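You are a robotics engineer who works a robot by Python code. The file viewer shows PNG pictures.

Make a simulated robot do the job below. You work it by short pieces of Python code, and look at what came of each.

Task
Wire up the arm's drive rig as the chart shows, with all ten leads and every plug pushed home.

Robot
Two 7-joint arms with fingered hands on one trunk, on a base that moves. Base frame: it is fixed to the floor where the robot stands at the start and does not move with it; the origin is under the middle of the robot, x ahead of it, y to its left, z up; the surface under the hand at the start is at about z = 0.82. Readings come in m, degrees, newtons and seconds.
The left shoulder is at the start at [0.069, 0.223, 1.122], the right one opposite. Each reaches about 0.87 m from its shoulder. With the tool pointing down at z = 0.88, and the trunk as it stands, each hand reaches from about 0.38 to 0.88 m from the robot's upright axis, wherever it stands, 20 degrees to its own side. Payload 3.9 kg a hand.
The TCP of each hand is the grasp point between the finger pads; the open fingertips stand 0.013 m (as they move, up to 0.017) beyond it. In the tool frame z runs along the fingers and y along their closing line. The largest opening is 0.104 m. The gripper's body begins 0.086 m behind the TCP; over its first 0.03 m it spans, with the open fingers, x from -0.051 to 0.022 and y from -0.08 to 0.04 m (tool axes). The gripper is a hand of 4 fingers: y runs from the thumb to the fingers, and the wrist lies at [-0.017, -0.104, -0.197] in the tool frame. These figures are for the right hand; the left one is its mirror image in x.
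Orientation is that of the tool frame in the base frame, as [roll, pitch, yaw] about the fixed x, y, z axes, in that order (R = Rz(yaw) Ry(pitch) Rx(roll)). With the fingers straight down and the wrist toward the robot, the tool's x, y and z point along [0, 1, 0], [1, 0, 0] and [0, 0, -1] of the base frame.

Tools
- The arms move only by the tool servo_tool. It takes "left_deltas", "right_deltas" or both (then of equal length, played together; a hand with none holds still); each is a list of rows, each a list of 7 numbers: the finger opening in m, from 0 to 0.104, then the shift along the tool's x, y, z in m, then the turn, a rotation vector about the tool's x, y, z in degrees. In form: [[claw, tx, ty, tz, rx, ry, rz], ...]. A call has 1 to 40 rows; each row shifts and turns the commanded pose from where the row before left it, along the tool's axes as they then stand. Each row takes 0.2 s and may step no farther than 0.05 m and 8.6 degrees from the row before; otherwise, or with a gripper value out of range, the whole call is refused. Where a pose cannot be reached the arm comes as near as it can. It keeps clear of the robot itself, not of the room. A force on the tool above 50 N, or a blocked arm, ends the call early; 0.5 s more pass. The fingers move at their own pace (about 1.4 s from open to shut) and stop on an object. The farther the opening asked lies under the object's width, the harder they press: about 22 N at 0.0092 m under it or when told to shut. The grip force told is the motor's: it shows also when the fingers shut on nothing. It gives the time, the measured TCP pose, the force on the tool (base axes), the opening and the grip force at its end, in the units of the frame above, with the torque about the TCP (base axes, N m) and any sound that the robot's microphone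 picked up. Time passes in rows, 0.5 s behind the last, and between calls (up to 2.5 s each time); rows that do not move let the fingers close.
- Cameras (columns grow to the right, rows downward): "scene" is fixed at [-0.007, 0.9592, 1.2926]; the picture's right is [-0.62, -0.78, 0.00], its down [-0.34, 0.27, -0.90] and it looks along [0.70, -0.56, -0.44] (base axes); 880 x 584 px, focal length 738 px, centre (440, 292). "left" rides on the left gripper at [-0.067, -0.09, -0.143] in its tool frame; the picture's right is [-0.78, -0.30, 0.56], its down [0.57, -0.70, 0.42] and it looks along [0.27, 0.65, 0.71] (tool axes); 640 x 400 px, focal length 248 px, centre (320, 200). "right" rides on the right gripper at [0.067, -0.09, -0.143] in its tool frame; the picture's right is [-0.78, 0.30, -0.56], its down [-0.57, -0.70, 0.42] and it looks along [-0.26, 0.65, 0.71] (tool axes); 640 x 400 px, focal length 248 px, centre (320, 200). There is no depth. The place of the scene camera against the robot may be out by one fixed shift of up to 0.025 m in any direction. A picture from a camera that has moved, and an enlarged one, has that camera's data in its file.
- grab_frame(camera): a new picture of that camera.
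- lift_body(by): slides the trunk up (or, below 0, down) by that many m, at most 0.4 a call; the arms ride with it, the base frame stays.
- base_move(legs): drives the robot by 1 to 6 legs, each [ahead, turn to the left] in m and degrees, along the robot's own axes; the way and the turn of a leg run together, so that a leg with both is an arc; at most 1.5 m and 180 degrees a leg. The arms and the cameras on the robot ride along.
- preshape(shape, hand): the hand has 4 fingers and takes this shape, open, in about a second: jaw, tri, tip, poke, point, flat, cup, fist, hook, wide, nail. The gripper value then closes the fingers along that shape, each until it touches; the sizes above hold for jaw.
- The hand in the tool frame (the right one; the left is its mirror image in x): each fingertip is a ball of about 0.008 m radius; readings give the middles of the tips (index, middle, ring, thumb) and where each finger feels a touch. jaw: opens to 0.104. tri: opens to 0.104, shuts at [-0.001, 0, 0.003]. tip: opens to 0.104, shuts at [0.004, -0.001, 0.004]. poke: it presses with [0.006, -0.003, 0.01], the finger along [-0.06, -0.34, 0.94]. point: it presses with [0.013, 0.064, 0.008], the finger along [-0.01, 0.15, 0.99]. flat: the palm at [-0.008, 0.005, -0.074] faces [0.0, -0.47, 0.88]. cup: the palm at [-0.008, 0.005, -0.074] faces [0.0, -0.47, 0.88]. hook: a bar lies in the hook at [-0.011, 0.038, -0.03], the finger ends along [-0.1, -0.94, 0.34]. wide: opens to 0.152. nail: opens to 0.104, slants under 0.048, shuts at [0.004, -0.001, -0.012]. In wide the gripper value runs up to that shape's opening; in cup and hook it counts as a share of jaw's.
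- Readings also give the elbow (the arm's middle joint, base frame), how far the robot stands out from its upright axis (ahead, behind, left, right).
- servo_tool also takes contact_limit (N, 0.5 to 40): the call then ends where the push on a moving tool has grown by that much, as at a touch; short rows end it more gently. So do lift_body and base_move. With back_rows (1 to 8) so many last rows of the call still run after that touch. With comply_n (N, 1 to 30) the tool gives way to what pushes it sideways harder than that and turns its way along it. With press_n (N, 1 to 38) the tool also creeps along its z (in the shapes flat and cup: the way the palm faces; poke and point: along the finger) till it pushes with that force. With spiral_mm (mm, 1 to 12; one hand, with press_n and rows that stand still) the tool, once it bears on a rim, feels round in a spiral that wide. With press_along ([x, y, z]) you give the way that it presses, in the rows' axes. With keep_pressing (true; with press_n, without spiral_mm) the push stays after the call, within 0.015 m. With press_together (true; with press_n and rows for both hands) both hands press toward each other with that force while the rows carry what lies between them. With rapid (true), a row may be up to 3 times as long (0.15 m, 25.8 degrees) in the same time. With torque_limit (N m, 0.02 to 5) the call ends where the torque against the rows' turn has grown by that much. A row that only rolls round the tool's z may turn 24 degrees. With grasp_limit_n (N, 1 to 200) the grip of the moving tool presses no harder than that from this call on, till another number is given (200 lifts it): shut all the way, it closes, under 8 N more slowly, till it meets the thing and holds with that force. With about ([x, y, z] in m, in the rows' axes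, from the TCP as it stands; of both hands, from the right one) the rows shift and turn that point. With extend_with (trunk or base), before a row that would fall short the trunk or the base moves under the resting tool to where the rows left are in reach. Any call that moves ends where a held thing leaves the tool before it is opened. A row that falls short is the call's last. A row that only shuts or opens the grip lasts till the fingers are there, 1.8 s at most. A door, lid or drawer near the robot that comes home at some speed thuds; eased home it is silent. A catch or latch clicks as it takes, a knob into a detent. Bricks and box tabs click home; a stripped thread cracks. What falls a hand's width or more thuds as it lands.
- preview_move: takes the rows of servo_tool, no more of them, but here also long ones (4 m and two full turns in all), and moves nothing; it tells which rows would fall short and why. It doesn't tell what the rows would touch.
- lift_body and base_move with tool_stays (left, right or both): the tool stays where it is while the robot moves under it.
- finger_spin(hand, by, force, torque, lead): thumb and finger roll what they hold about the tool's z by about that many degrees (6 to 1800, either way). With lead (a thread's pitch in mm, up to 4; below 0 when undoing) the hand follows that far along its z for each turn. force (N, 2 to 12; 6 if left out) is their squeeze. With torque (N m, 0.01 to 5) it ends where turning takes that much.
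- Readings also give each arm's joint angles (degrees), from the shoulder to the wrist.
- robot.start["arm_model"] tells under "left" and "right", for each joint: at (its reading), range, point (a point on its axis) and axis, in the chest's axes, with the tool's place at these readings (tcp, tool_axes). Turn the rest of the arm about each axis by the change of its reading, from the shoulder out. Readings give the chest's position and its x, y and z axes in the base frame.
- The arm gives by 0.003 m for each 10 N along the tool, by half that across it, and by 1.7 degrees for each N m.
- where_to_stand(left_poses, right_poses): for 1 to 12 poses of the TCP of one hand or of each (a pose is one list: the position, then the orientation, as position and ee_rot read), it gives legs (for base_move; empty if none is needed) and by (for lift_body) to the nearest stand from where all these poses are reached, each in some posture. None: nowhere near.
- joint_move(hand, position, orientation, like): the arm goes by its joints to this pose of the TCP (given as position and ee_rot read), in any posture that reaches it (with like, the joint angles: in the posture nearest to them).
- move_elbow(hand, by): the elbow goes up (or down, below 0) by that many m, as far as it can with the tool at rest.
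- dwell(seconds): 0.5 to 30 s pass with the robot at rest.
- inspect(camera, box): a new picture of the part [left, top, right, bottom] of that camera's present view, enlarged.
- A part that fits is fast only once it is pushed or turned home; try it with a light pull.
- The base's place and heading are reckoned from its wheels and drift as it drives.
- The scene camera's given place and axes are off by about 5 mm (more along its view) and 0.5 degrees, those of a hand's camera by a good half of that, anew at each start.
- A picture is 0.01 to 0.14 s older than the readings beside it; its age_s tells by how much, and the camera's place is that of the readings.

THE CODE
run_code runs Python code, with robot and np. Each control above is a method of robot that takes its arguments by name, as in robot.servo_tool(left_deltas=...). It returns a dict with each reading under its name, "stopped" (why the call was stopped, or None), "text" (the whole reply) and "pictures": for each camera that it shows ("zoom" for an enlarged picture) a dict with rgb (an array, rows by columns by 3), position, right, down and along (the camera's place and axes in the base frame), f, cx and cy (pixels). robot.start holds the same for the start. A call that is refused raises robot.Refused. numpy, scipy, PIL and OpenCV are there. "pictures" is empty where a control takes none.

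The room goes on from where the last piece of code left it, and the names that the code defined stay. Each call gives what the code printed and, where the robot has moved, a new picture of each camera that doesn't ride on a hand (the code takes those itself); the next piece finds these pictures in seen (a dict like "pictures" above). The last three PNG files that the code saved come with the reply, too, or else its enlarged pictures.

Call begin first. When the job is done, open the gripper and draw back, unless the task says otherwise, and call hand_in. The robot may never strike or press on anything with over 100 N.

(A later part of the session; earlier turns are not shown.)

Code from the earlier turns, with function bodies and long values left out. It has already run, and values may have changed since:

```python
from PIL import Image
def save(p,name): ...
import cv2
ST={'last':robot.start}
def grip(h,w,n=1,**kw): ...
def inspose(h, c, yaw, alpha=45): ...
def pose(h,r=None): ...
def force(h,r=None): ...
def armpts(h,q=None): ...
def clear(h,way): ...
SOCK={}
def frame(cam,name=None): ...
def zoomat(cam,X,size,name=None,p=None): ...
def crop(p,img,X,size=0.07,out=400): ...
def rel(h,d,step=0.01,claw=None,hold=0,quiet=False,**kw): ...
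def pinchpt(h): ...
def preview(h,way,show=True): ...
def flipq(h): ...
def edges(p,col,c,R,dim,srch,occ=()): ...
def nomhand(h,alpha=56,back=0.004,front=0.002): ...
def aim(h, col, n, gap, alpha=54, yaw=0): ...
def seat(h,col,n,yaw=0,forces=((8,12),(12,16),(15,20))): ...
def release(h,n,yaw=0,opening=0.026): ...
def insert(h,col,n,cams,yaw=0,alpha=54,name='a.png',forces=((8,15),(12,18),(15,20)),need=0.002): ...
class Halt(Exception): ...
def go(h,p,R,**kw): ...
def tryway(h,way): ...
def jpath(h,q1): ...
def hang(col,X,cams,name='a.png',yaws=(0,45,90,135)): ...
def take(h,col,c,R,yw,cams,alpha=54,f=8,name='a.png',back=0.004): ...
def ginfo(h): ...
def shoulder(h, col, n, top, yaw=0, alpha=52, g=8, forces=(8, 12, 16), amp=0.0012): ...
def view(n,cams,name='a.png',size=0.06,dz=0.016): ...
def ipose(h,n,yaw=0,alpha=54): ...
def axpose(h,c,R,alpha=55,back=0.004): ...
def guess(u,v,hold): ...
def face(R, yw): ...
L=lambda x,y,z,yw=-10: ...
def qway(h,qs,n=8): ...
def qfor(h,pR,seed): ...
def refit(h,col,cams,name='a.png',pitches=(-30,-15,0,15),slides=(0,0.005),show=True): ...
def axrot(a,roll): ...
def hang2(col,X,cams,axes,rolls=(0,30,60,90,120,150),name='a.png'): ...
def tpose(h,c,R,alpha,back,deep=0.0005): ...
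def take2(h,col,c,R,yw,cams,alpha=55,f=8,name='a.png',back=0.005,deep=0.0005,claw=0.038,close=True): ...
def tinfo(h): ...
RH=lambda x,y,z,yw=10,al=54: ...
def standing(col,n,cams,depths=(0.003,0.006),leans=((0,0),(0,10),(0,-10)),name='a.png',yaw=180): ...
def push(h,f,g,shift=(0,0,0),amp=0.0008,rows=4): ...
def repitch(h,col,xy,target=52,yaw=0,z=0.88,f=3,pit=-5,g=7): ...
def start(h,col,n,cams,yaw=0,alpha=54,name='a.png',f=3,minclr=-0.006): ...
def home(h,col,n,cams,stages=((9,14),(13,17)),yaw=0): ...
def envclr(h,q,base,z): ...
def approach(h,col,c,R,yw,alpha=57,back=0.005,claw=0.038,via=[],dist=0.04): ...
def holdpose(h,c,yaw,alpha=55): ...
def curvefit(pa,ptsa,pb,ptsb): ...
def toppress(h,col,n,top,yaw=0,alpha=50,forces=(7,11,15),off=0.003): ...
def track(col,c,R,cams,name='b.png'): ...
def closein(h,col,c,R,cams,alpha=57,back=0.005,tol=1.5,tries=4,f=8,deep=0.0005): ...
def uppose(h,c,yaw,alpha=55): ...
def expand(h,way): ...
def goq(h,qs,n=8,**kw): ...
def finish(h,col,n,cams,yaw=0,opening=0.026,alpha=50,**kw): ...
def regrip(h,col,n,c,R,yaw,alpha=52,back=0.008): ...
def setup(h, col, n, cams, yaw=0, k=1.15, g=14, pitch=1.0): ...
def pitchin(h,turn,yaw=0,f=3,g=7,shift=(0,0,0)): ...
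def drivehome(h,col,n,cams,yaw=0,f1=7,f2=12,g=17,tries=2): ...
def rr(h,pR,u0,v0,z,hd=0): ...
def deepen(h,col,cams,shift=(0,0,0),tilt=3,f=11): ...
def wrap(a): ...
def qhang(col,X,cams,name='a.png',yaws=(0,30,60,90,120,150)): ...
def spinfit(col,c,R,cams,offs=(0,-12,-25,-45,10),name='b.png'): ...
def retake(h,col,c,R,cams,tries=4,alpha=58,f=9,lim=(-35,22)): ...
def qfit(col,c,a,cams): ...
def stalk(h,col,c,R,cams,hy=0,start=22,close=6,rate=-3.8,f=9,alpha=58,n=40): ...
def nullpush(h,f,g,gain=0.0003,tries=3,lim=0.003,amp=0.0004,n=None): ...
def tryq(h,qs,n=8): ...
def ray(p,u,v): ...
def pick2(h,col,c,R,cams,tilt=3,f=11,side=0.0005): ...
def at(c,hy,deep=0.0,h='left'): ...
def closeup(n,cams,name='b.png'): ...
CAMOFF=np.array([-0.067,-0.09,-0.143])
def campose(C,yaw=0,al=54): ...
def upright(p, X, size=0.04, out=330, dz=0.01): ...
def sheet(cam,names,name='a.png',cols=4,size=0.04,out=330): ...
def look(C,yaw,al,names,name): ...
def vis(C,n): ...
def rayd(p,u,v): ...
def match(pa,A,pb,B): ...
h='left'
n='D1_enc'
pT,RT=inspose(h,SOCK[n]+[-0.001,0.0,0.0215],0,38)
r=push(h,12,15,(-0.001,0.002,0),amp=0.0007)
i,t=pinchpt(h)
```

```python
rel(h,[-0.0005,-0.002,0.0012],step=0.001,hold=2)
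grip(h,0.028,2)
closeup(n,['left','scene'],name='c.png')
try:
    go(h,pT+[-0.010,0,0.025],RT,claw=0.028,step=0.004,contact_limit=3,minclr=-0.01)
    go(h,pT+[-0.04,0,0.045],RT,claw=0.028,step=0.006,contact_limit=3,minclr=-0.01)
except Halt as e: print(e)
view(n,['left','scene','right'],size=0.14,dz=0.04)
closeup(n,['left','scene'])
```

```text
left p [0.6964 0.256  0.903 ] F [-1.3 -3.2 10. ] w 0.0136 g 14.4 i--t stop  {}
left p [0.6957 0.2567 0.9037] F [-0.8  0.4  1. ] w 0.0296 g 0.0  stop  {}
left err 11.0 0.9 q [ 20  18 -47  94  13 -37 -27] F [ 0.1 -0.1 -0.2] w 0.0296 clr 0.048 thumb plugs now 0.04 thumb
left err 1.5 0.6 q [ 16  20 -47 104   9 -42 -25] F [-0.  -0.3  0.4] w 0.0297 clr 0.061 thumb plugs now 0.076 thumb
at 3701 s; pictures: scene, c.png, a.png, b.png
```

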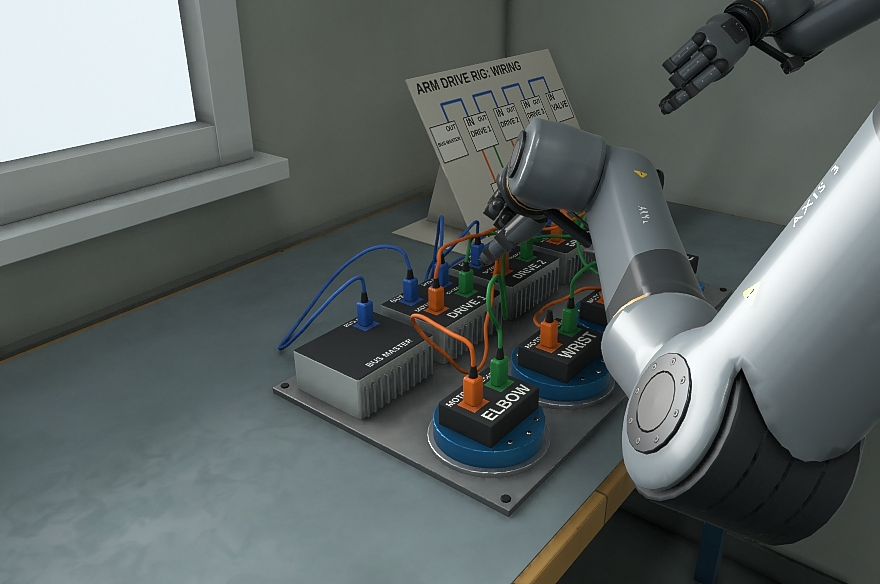

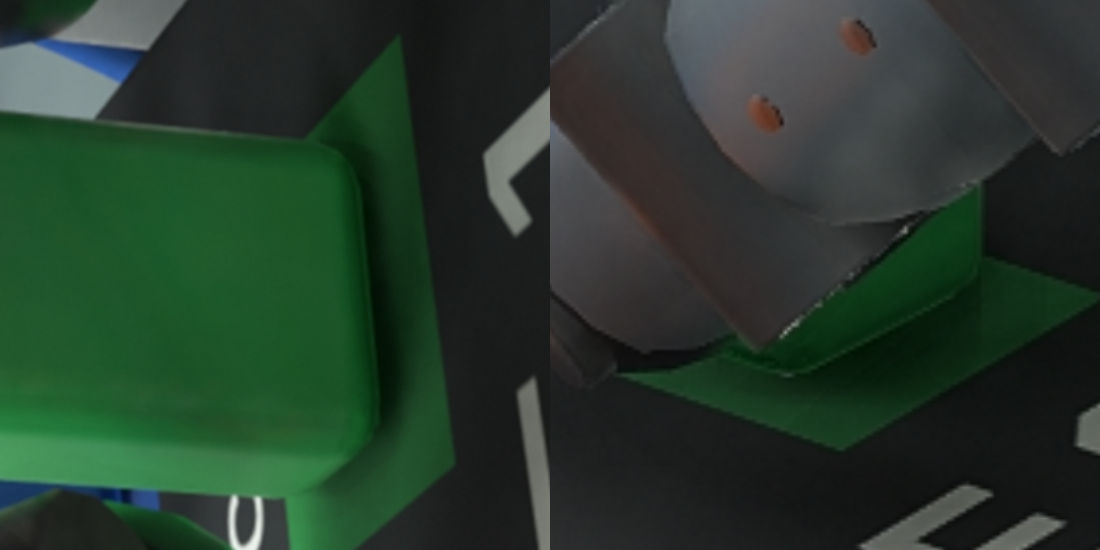

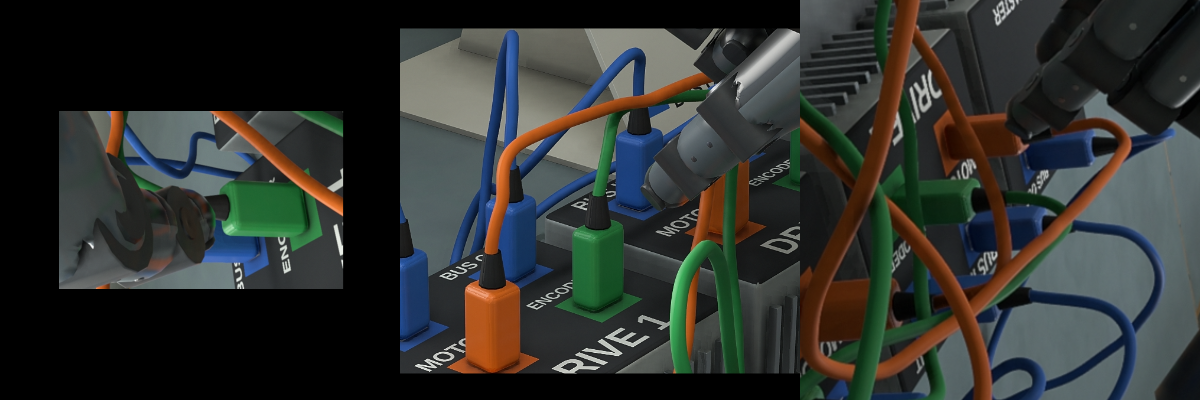

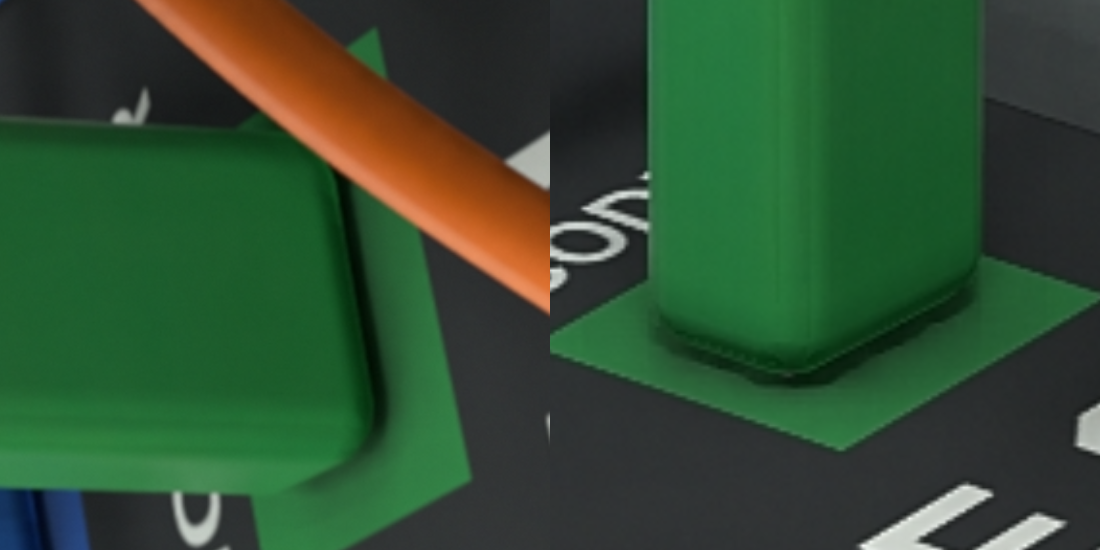

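```python
try:
    go(h,pT+[-0.07,0,0.11],RT,claw=0.028,step=0.01,contact_limit=3)
    go('left',*L(0.52,0.26,1.13,0))
except Halt as e: print(e)
def feet(cam,names,name='a.png',cols=5,size=0.034,out=300,box=None):
    full=frame(cam) if cam!='scene' else None;ims=[]
    for n in names:
        X=SOCK[n]+[0,0,0.005];p=zoomat(cam,X,box or (147 if cam=='scene' else 107),p=full)
        im=crop(p,p['rgb'],X,size,out).copy();cv2.putText(im,n,(5,20),cv2.FONT_HERSHEY_SIMPLEX,0.65,(255,255,0),2);ims.append(im)
    while len(ims)%cols: ims.append(np.zeros_like(ims[0]))
    Image.fromarray(np.vstack([np.hstack(ims[i:i+cols]) for i in range(0,len(ims),cols)])).save(name)
feet('scene',list(SOCK))
feet('left',['D2_in','D2_out','D2_mot','D2_enc','D3_in','D3_out','D3_mot','D3_enc','V_in','S_enc'],'b.png')
feet('right',['D2_in','D2_out','D2_mot','D2_enc','D3_in','D3_out','D3_mot','D3_enc','V_in','S_enc'],'c.png')
```

```text
left err 4.1 0.5 q [ 15  22 -47 117   8 -52 -22] F [0.2 0.4 0.4] w 0.0297 clr 0.094 thumb plugs now 0.115 thumb
left err 2.9 0.3 q [  6  24 -57 142 -17 -62 -22] F [-0.1  0.1 -0. ] w 0.0297 clr 0.137 thumb plugs now 0.22 elbow
at 3707 s; pictures: scene, a.png, b.png, c.png
```

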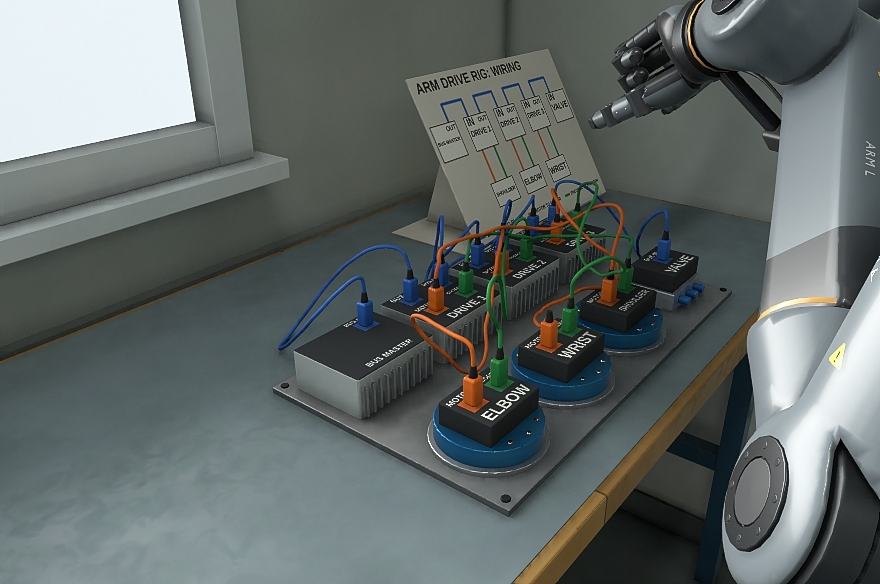

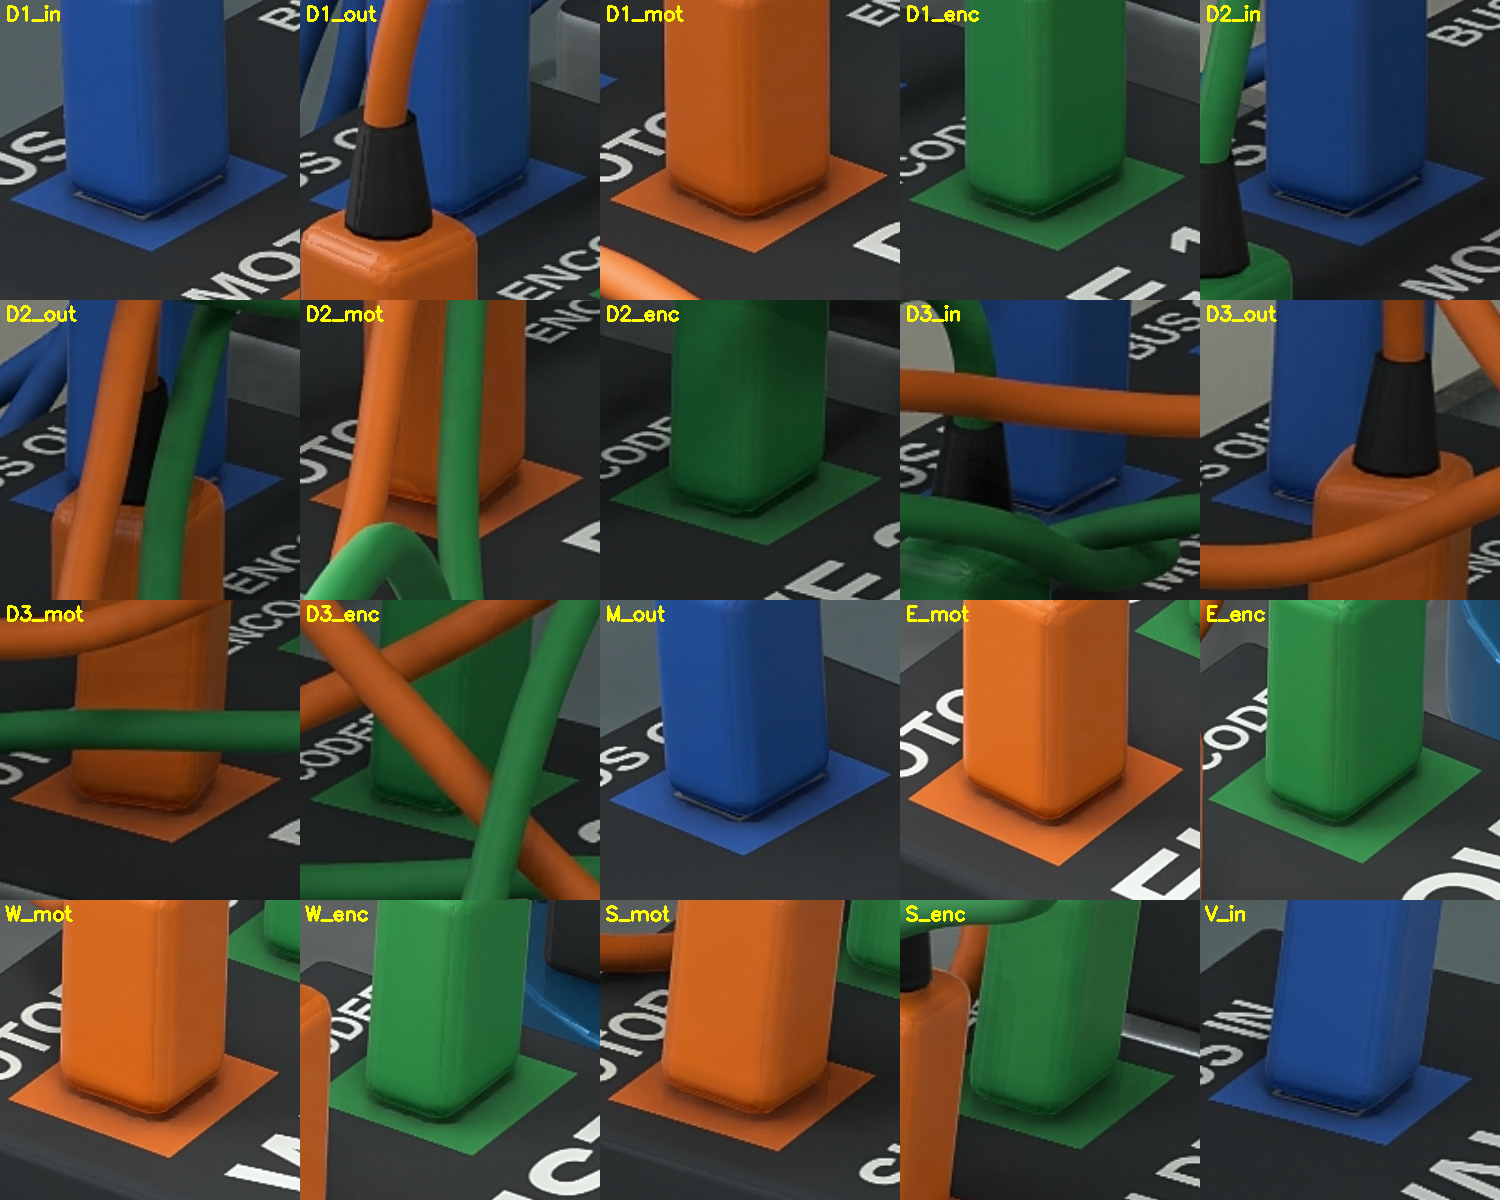

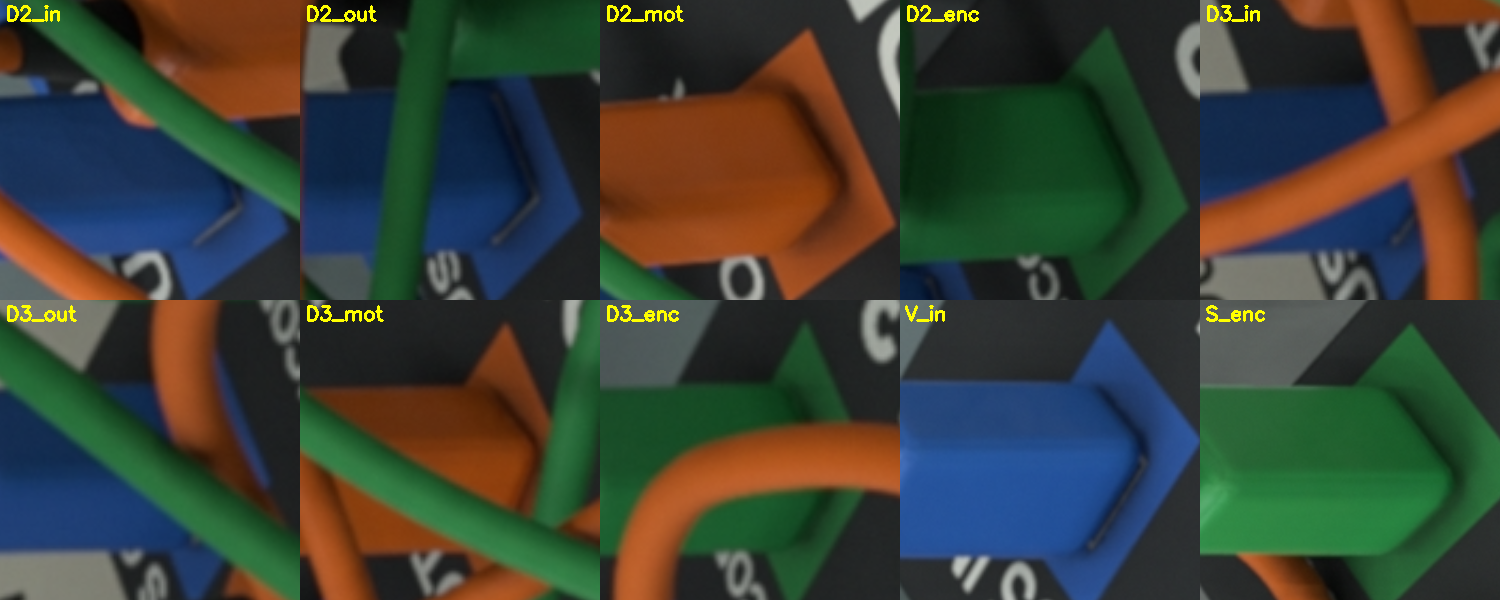

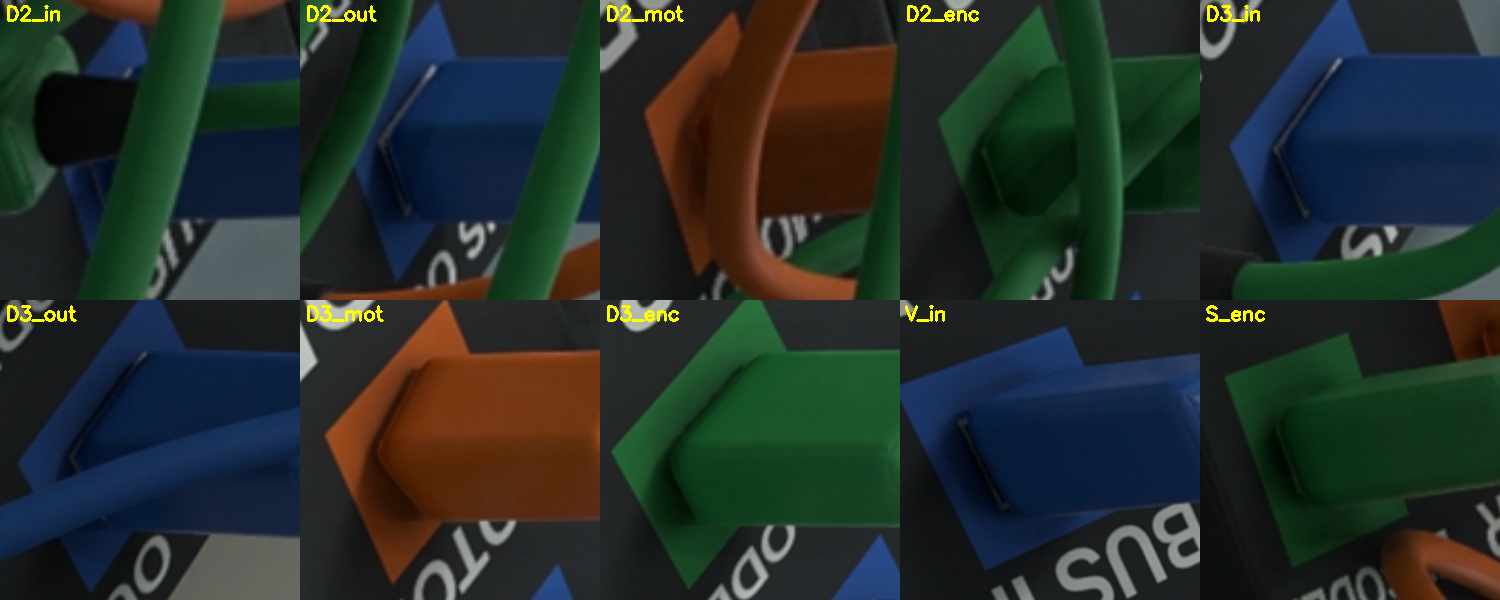

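```python
try:
    p,R=inspose('left',[0.66,0.30,1.04],-25,30);print((p+R@CAMOFF).round(3))
    go('left',p,R)
except Halt as e: print(e)
X=np.array([0.565,0.285,0.90])
qa=zoomat('left',X,200,'a.png');qb=zoomat('right',X,107,'b.png');qc=zoomat('scene',X,147,'c.png')
print(qa['position'],qb['position'])
```

```text
[0.555 0.423 1.123]
left err 2.6 0.2 q [ 32  38 -37 112  68 -57 -55] F [-0.3 -0.6 -0.4] w 0.0297 clr 0.153 thumb plugs now 0.154 thumb
[0.5559 0.4281 1.1252] [ 0.4942 -0.2129  1.1136]
at 3709 s; pictures: scene, a.png, b.png, c.png
```

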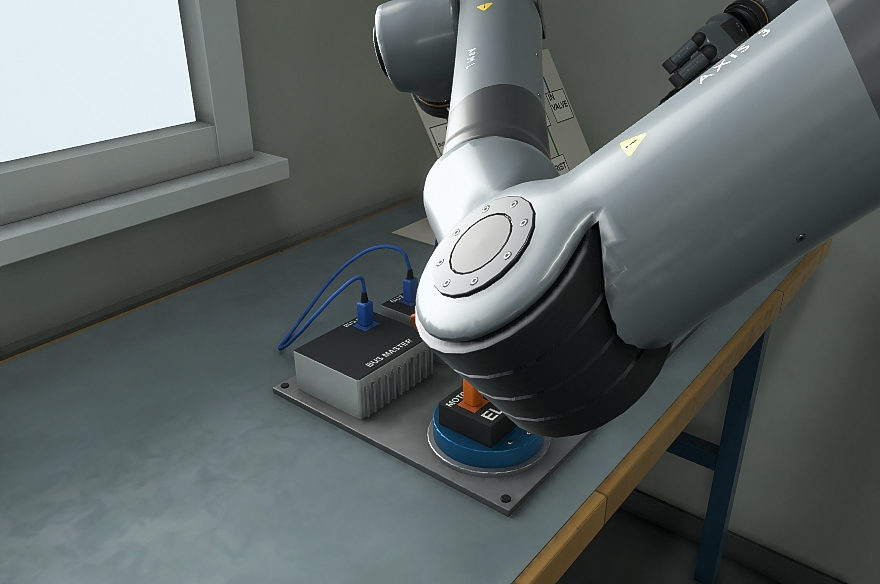

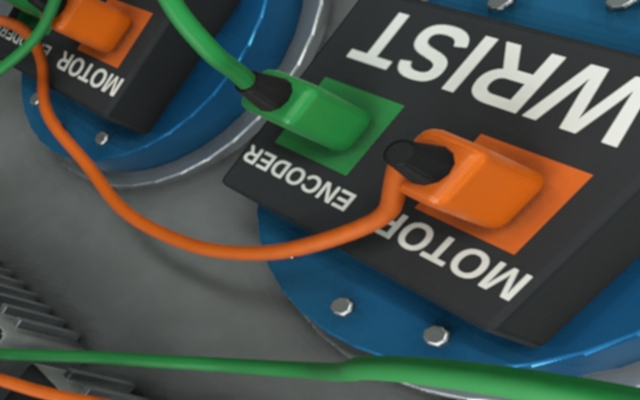

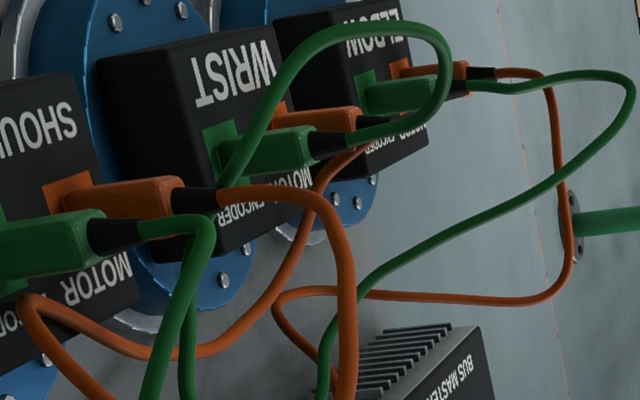

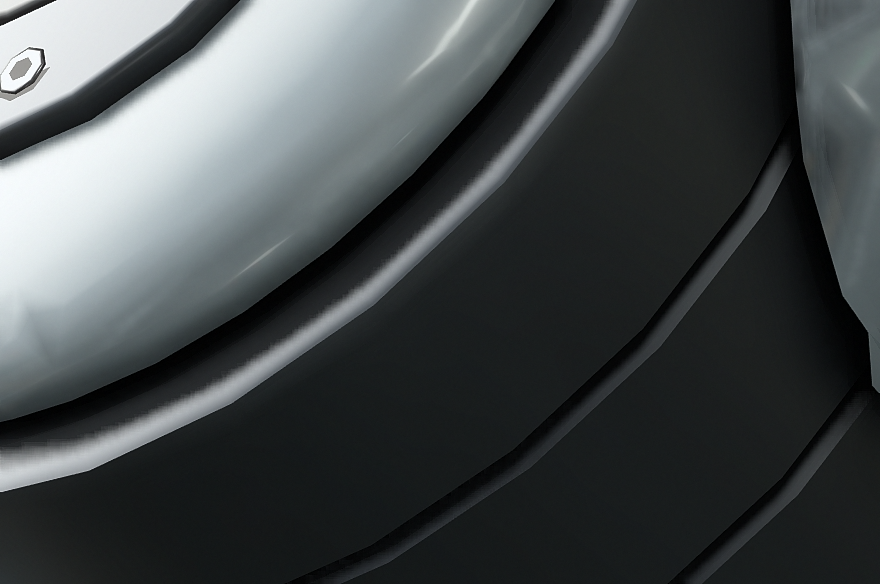

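```python
CO=match(qa,[(393,175),(391,205),(365,228),(310,246),(250,254),(190,246),(135,220),(95,175),(50,120),(40,60)],qb,[(375,143),(335,163),(318,190),(300,235),(275,290),(235,335),(190,352),(140,353),(90,330),(50,308),(25,300)])
print('green W_enc')
CG=match(qa,[(245,82),(215,52),(170,10)],qb,[(352,137),(400,128),(437,105),(447,65),(430,33),(380,25),(320,38),(280,75),(255,130),(225,185)])
```

```text
[0.553 0.3   0.909] 0.1
[0.559 0.298 0.898] 0.1
[0.567 0.294 0.892] 0.0
[0.577 0.283 0.888] 0.1
[0.594 0.237 0.836] 0.1
[0.596 0.247 0.878] 0.0
[0.598 0.228 0.884] 3.2
[0.592 0.21  0.893] 0.9
[0.585 0.171 0.889] 0.1
[0.567 0.143 0.885] 0.1
green W_enc
[0.546 0.238 0.893] 0.1
[0.542 0.229 0.901] 0.2
[0.54  0.253 0.95 ] 0.1
at 3709 s; pictures: none, as the robot has not moved
```

```python
h='left';n='W_mot'
pN,RN=inspose(h,[0.5645,0.322,0.894],0,3)
print(pN,(pN+RN@CAMOFF).round(3))
try:
    go(h,pN+[0,0,0.16],RN,claw=0.0,grasp_limit_n=4)
    print(armpts(h)[3])
except Halt as e: print(e)
T=np.array(ST['last'][h+'_fingertips']);p,R=pose(h);print((T@R.T).round(4),p)
save(frame('left'),'a.png');save(frame('right'),'b.png')
```

```text
[0.5683 0.322  0.8974] [0.471 0.389 1.035]
left err 2.2 0.5 q [ 29  39 -36 126  59 -76  -9] F [-0.3 -0.1  0.1] w 0.0 clr 0.168 thumb plugs now 0.171 thumb
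[0.3322 0.6793 1.1298]
[[-0.0054 -0.0042 -0.0045]
 [ 0.0069  0.0067  0.0494]
 [ 0.0241  0.0155  0.0603]
 [-0.0017  0.0075 -0.002 ]] [0.5696 0.3222 1.0556]
at 3711 s; pictures: scene, a.png, b.png
```

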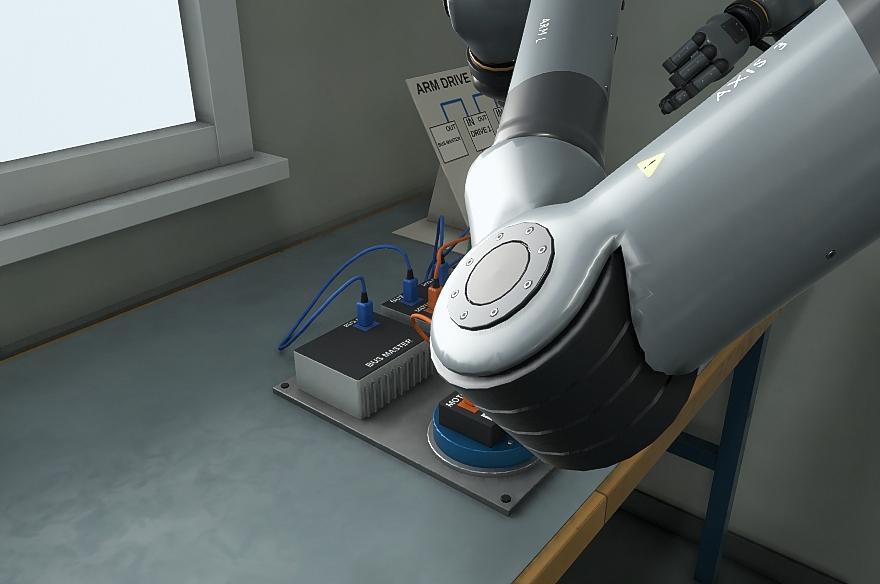

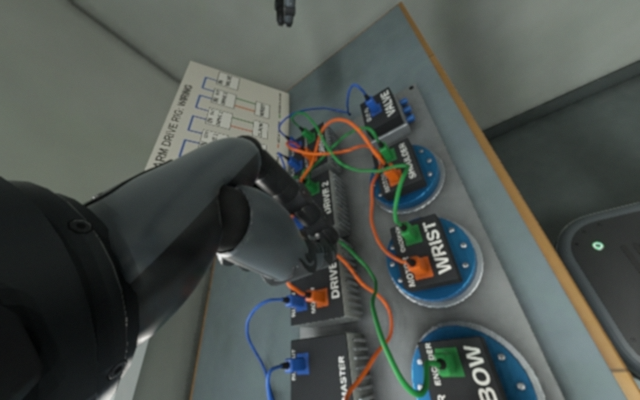

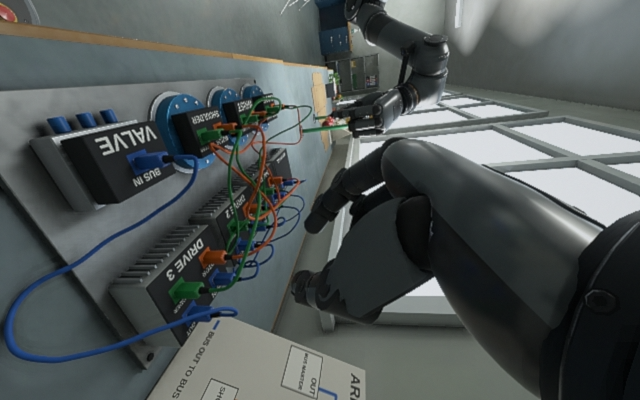

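```python
try:
    go(h,pN+[0.001,0,0.06],RN,claw=0.0,step=0.015,contact_limit=3)
    go(h,pN+[0.001,0,0.001],RN,claw=0.0,step=0.006,contact_limit=3,minclr=-0.005)
except Halt as e: print(e)
i,t=pinchpt(h);print('index',i.round(4),'thumb',t.round(4),force(h),armpts(h)[3])
X=np.array([0.56,0.30,0.905])
qa=zoomat('left',X,200,'a.png');qb=zoomat('right',X,107,'b.png')
```

```text
left err 2.4 0.3 q [ 22  38 -43 118  51 -65 -16] F [-0.   0.2 -0.2] w 0.0 clr 0.077 thumb plugs now 0.076 thumb
left err 3.8 0.1 q [ 20  36 -46 111  48 -58 -20] F [-0.   0.2  0. ] w 0.0 clr 0.031 thumb plugs now 0.033 thumb
index [0.5664 0.3152 0.8951] thumb [0.57   0.3275 0.8973] [-0.0197  0.2427  0.03  ] [0.2899 0.6676 1.094 ]
at 3719 s; pictures: scene, a.png, b.png
```

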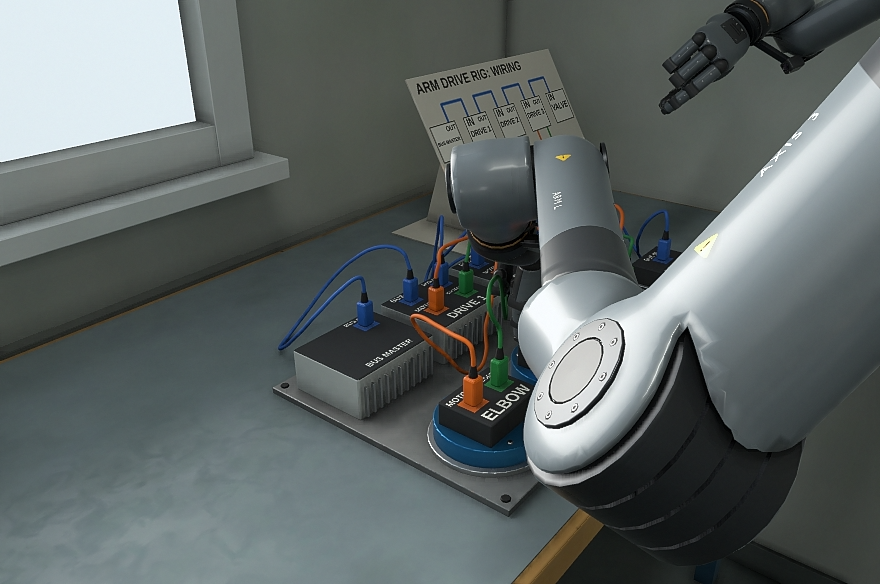

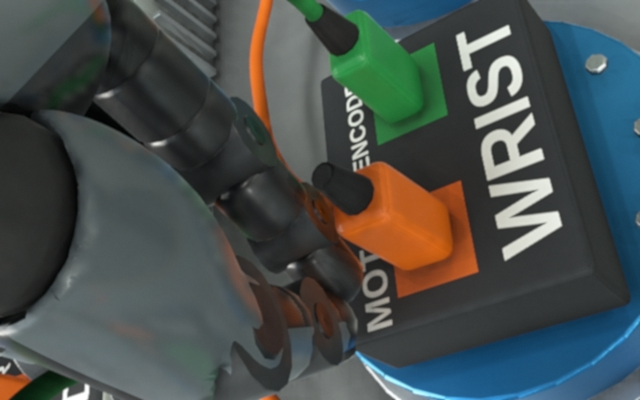

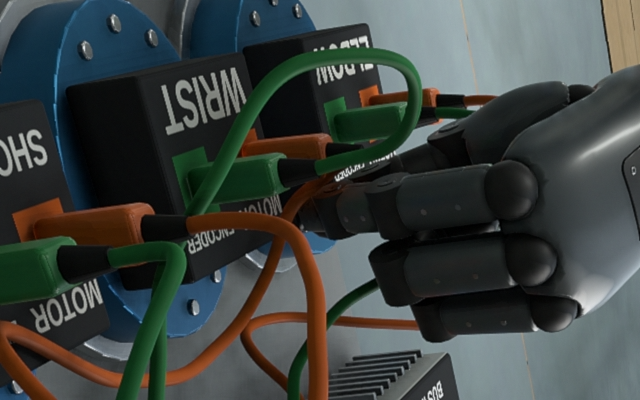

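```python
rel(h,[-0.003,0,-0.003],step=0.002,contact_limit=3,quiet=True)
r=rel(h,[0,-0.020,0],step=0.002,contact_limit=3,hold=2)
i,t=pinchpt(h);print('index',i.round(4),'thumb',t.round(4),force(h))
qa=zoomat('left',X,200,'a.png');qb=zoomat('right',X,107,'b.png')
```

```text
left p [0.5673 0.3019 0.8972] F [0.4 0.5 0.5] w 0.0 g 4.0 ---t stop  {}
index [0.5619 0.2977 0.8928] thumb [0.5655 0.31   0.895 ] [0.3683 0.5036 0.47  ]
at 3723 s; pictures: scene, a.png, b.png
```

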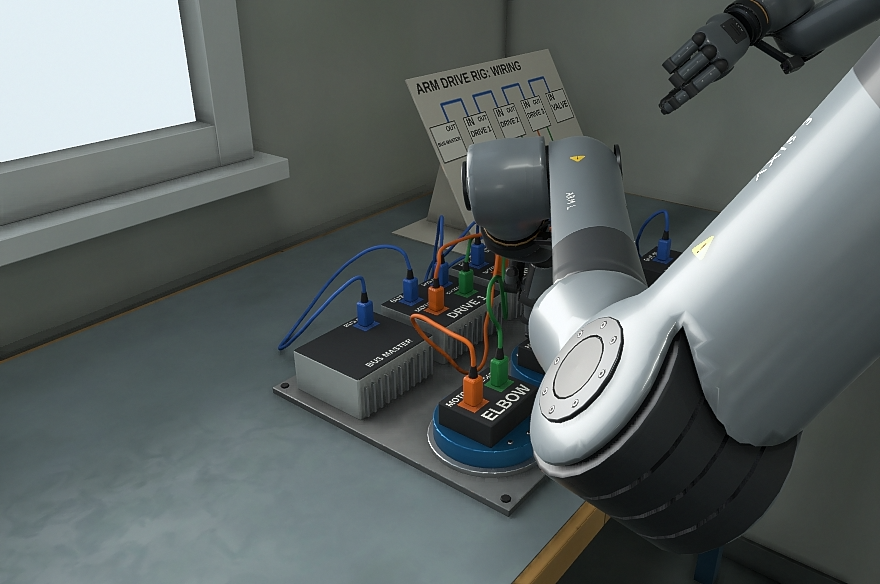

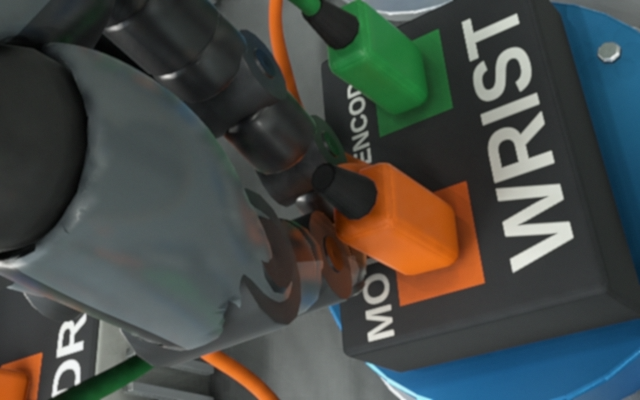

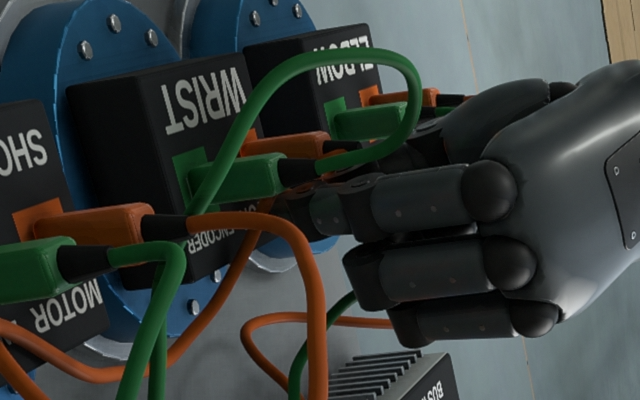

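```python
r=rel(h,[0,-0.012,0],step=0.002,contact_limit=3,hold=2)
i,t=pinchpt(h);print('index',i.round(4),'thumb',t.round(4),force(h))
qa=zoomat('left',X,140,'a.png');qb=zoomat('right',X,107,'b.png')
```

```text
left p [0.5691 0.2907 0.8961] F [0.7 0.4 0.6] w 0.0 g 4.4 ---t stop  {}
index [0.5637 0.2864 0.8917] thumb [0.5681 0.2985 0.8945] [0.6684 0.4258 0.64  ]
at 3725 s; pictures: scene, a.png, b.png
```

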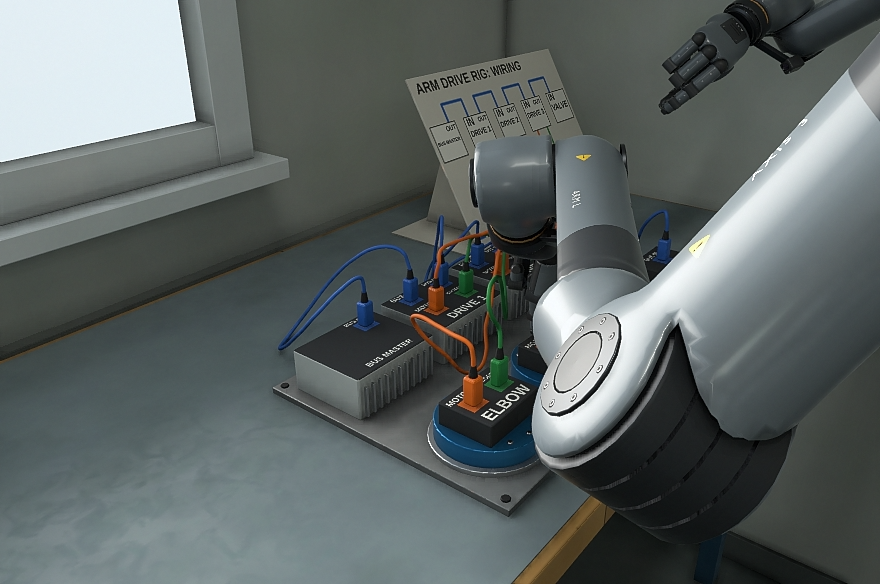

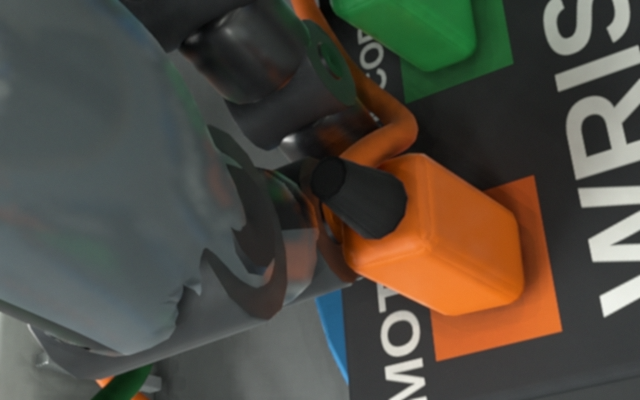

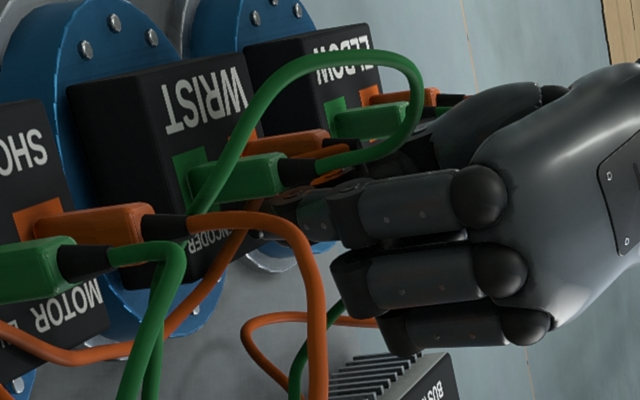

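```python
r=rel(h,[-0.006,-0.002,0],step=0.001,contact_limit=2,hold=2)
i,t=pinchpt(h);print('index',i.round(4),'thumb',t.round(4),force(h))
qa=zoomat('left',X,140,'a.png');qb=zoomat('right',X,107,'b.png')
```

```text
left p [0.5672 0.2905 0.8964] F [1.2 1.  0.9] w 0.0 g 4.2 ---t stop stopped in row 6 (left hand): the force on the tool changed by as much as was asked; the commanded pose now li {}
index [0.5618 0.2863 0.892 ] thumb [0.5662 0.2984 0.8948] [1.1977 1.0323 0.9   ]
at 3727 s; pictures: scene, a.png, b.png
```

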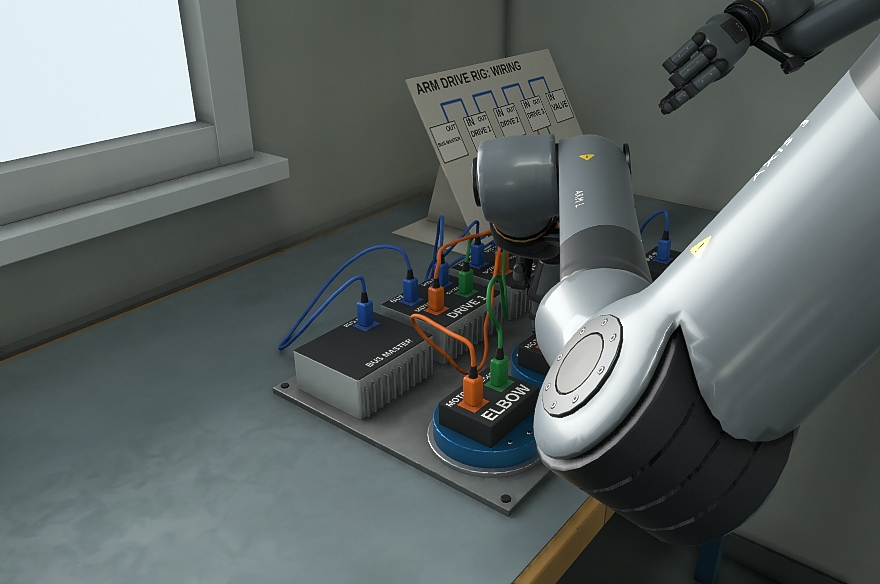

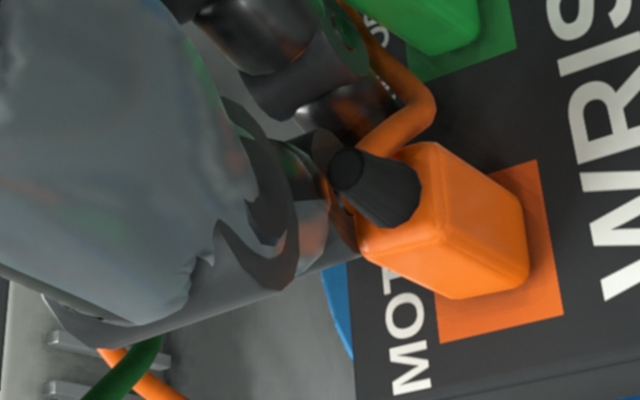

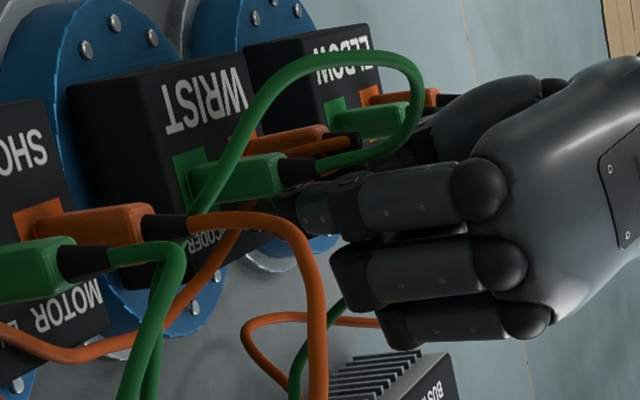

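```python
rel(h,[0.010,0.004,0.004],step=0.003,quiet=True)
qa=zoomat('left',X,160,'c.png')
r=rel(h,[0.010,0.01,0.06],step=0.008,contact_limit=3,hold=2)
qa=zoomat('left',X,160,'a.png');qb=zoomat('right',X,107,'b.png')
```

```text
left p [0.5854 0.3033 0.9588] F [0.4 0.2 0.2] w 0.0 g 4.1  stop  {}
at 3731 s; pictures: scene, c.png, a.png, b.png
```

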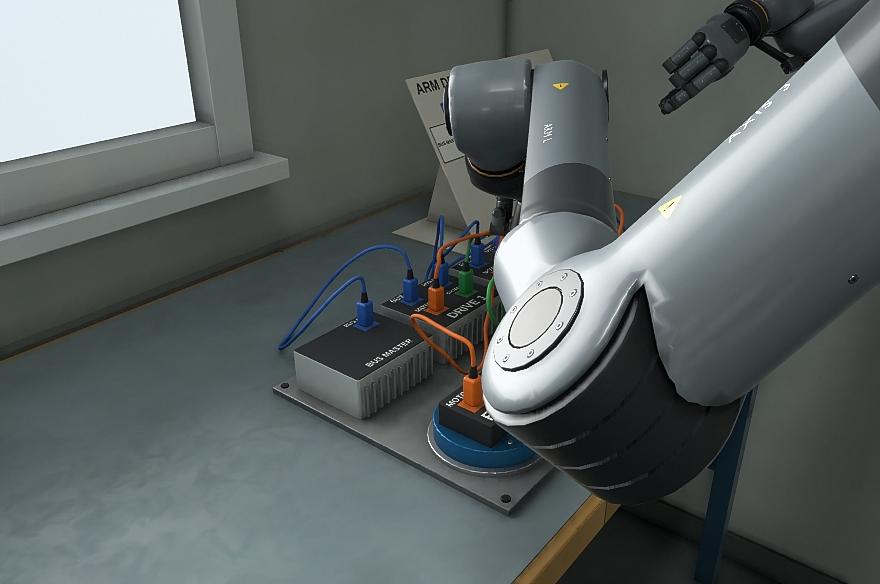

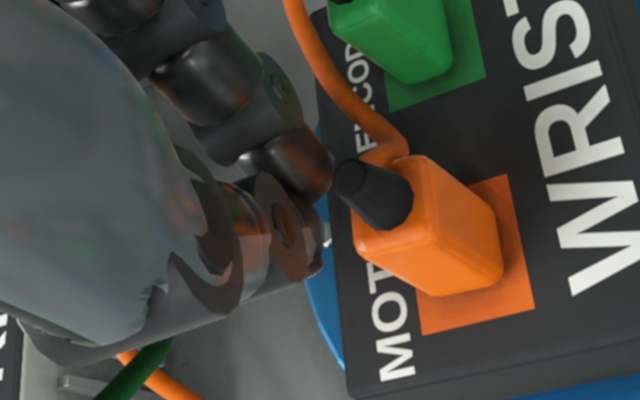

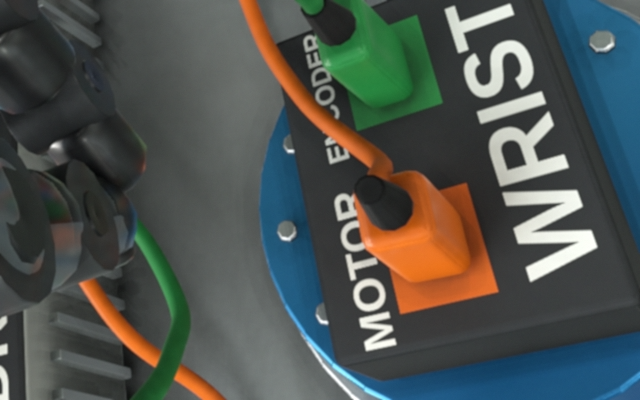

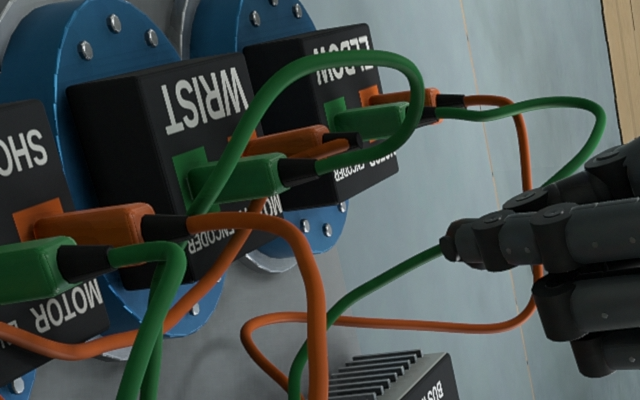

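```python
pC,RC=inspose(h,[0.586,0.218,0.872],-55,8)
try:
    rel(h,[0,0,0.06],step=0.015,quiet=True)
    go(h,pC+[0,0.02,0.15],RC,claw=0.03)
    print(armpts(h)[3])
except Halt as e: print(e)
X=np.array([0.575,0.23,0.89])
qa=zoomat('left',X,220,'a.png');qb=zoomat('right',X,107,'b.png')
```

```text
left err 3.4 0.2 q [ 49  25 -44  93  88 -84 -67] F [-0.1 -0.1  0.1] w 0.0308 clr 0.136 thumb plugs now 0.143 thumb
[0.4163 0.587  1.1655]
at 3735 s; pictures: scene, a.png, b.png
```

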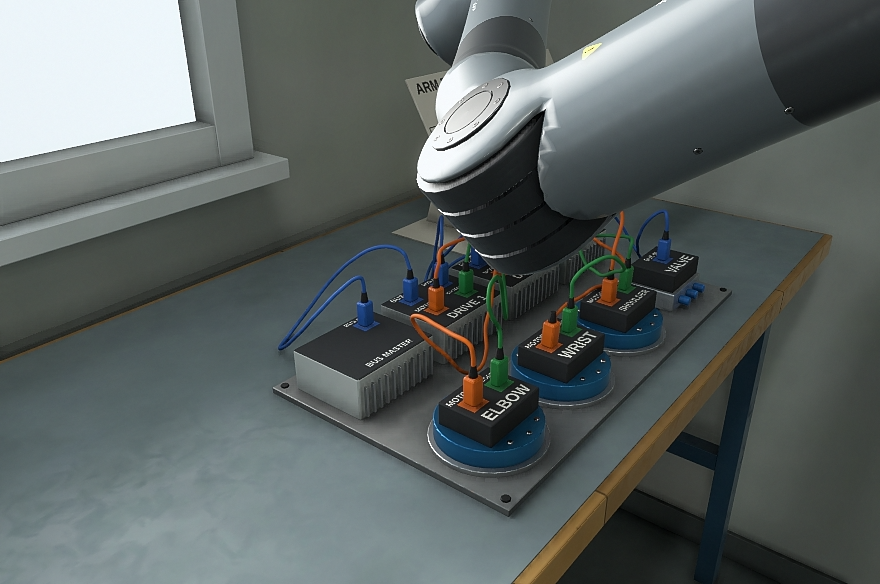

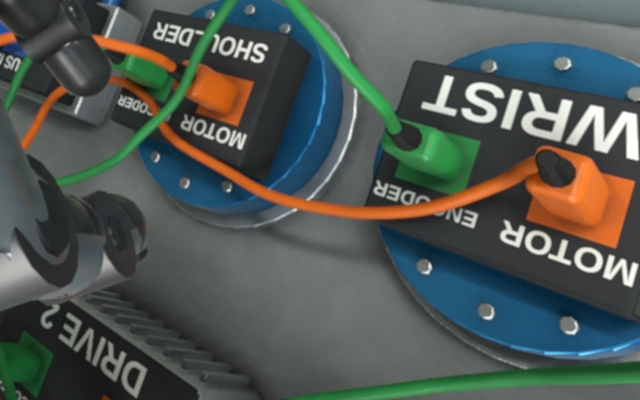

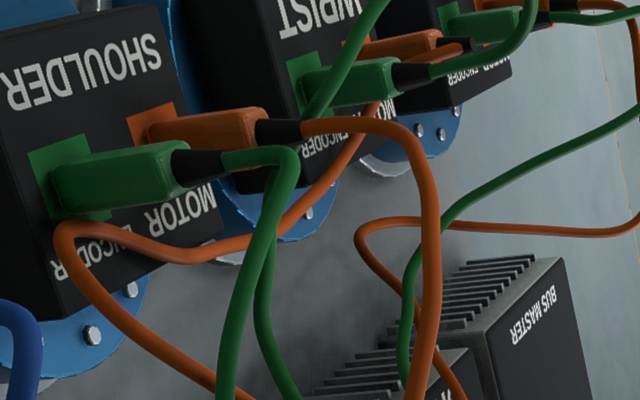

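```python
CO=match(qa,[(520,172),(480,193),(440,206),(400,213),(350,212),(300,203),(250,186),(200,157)],qb,[(375,105),(355,140),(330,175),(295,213),(250,240),(200,254),(165,254),(120,237),(75,228)])
print(preview(h,expand(h,[(pC,RC)]),show=False)['text'][:200],clear(h,expand(h,[(pC,RC)])))
```

```text
[0.544 0.291 0.891] 12.0
[0.554 0.282 0.892] 0.5
[0.562 0.271 0.889] 0.0
[0.569 0.258 0.885] 0.1
[0.572 0.211 0.821] 0.0
[0.578 0.217 0.879] 0.0
[0.579 0.187 0.869] 0.8
[0.576 0.166 0.882] 1.7
every row is in reach
left fingertips at the last pose, as now bent (base frame): [[0.501, 0.333, 0.871], [0.525, 0.353, 0.921], [0.543, 0.349, 0.932], [0.527, 0.37, 0.872]] ((np.float64(0.029), 'thumb', 'motors', 3, 4), (array([ 44.6806,  15.309 , -52.7106,  73.7338,  81.8866, -73.3288, -82.154 ]), np.float64(9.647439423381878e-05)))
at 3735 s; pictures: scene
```

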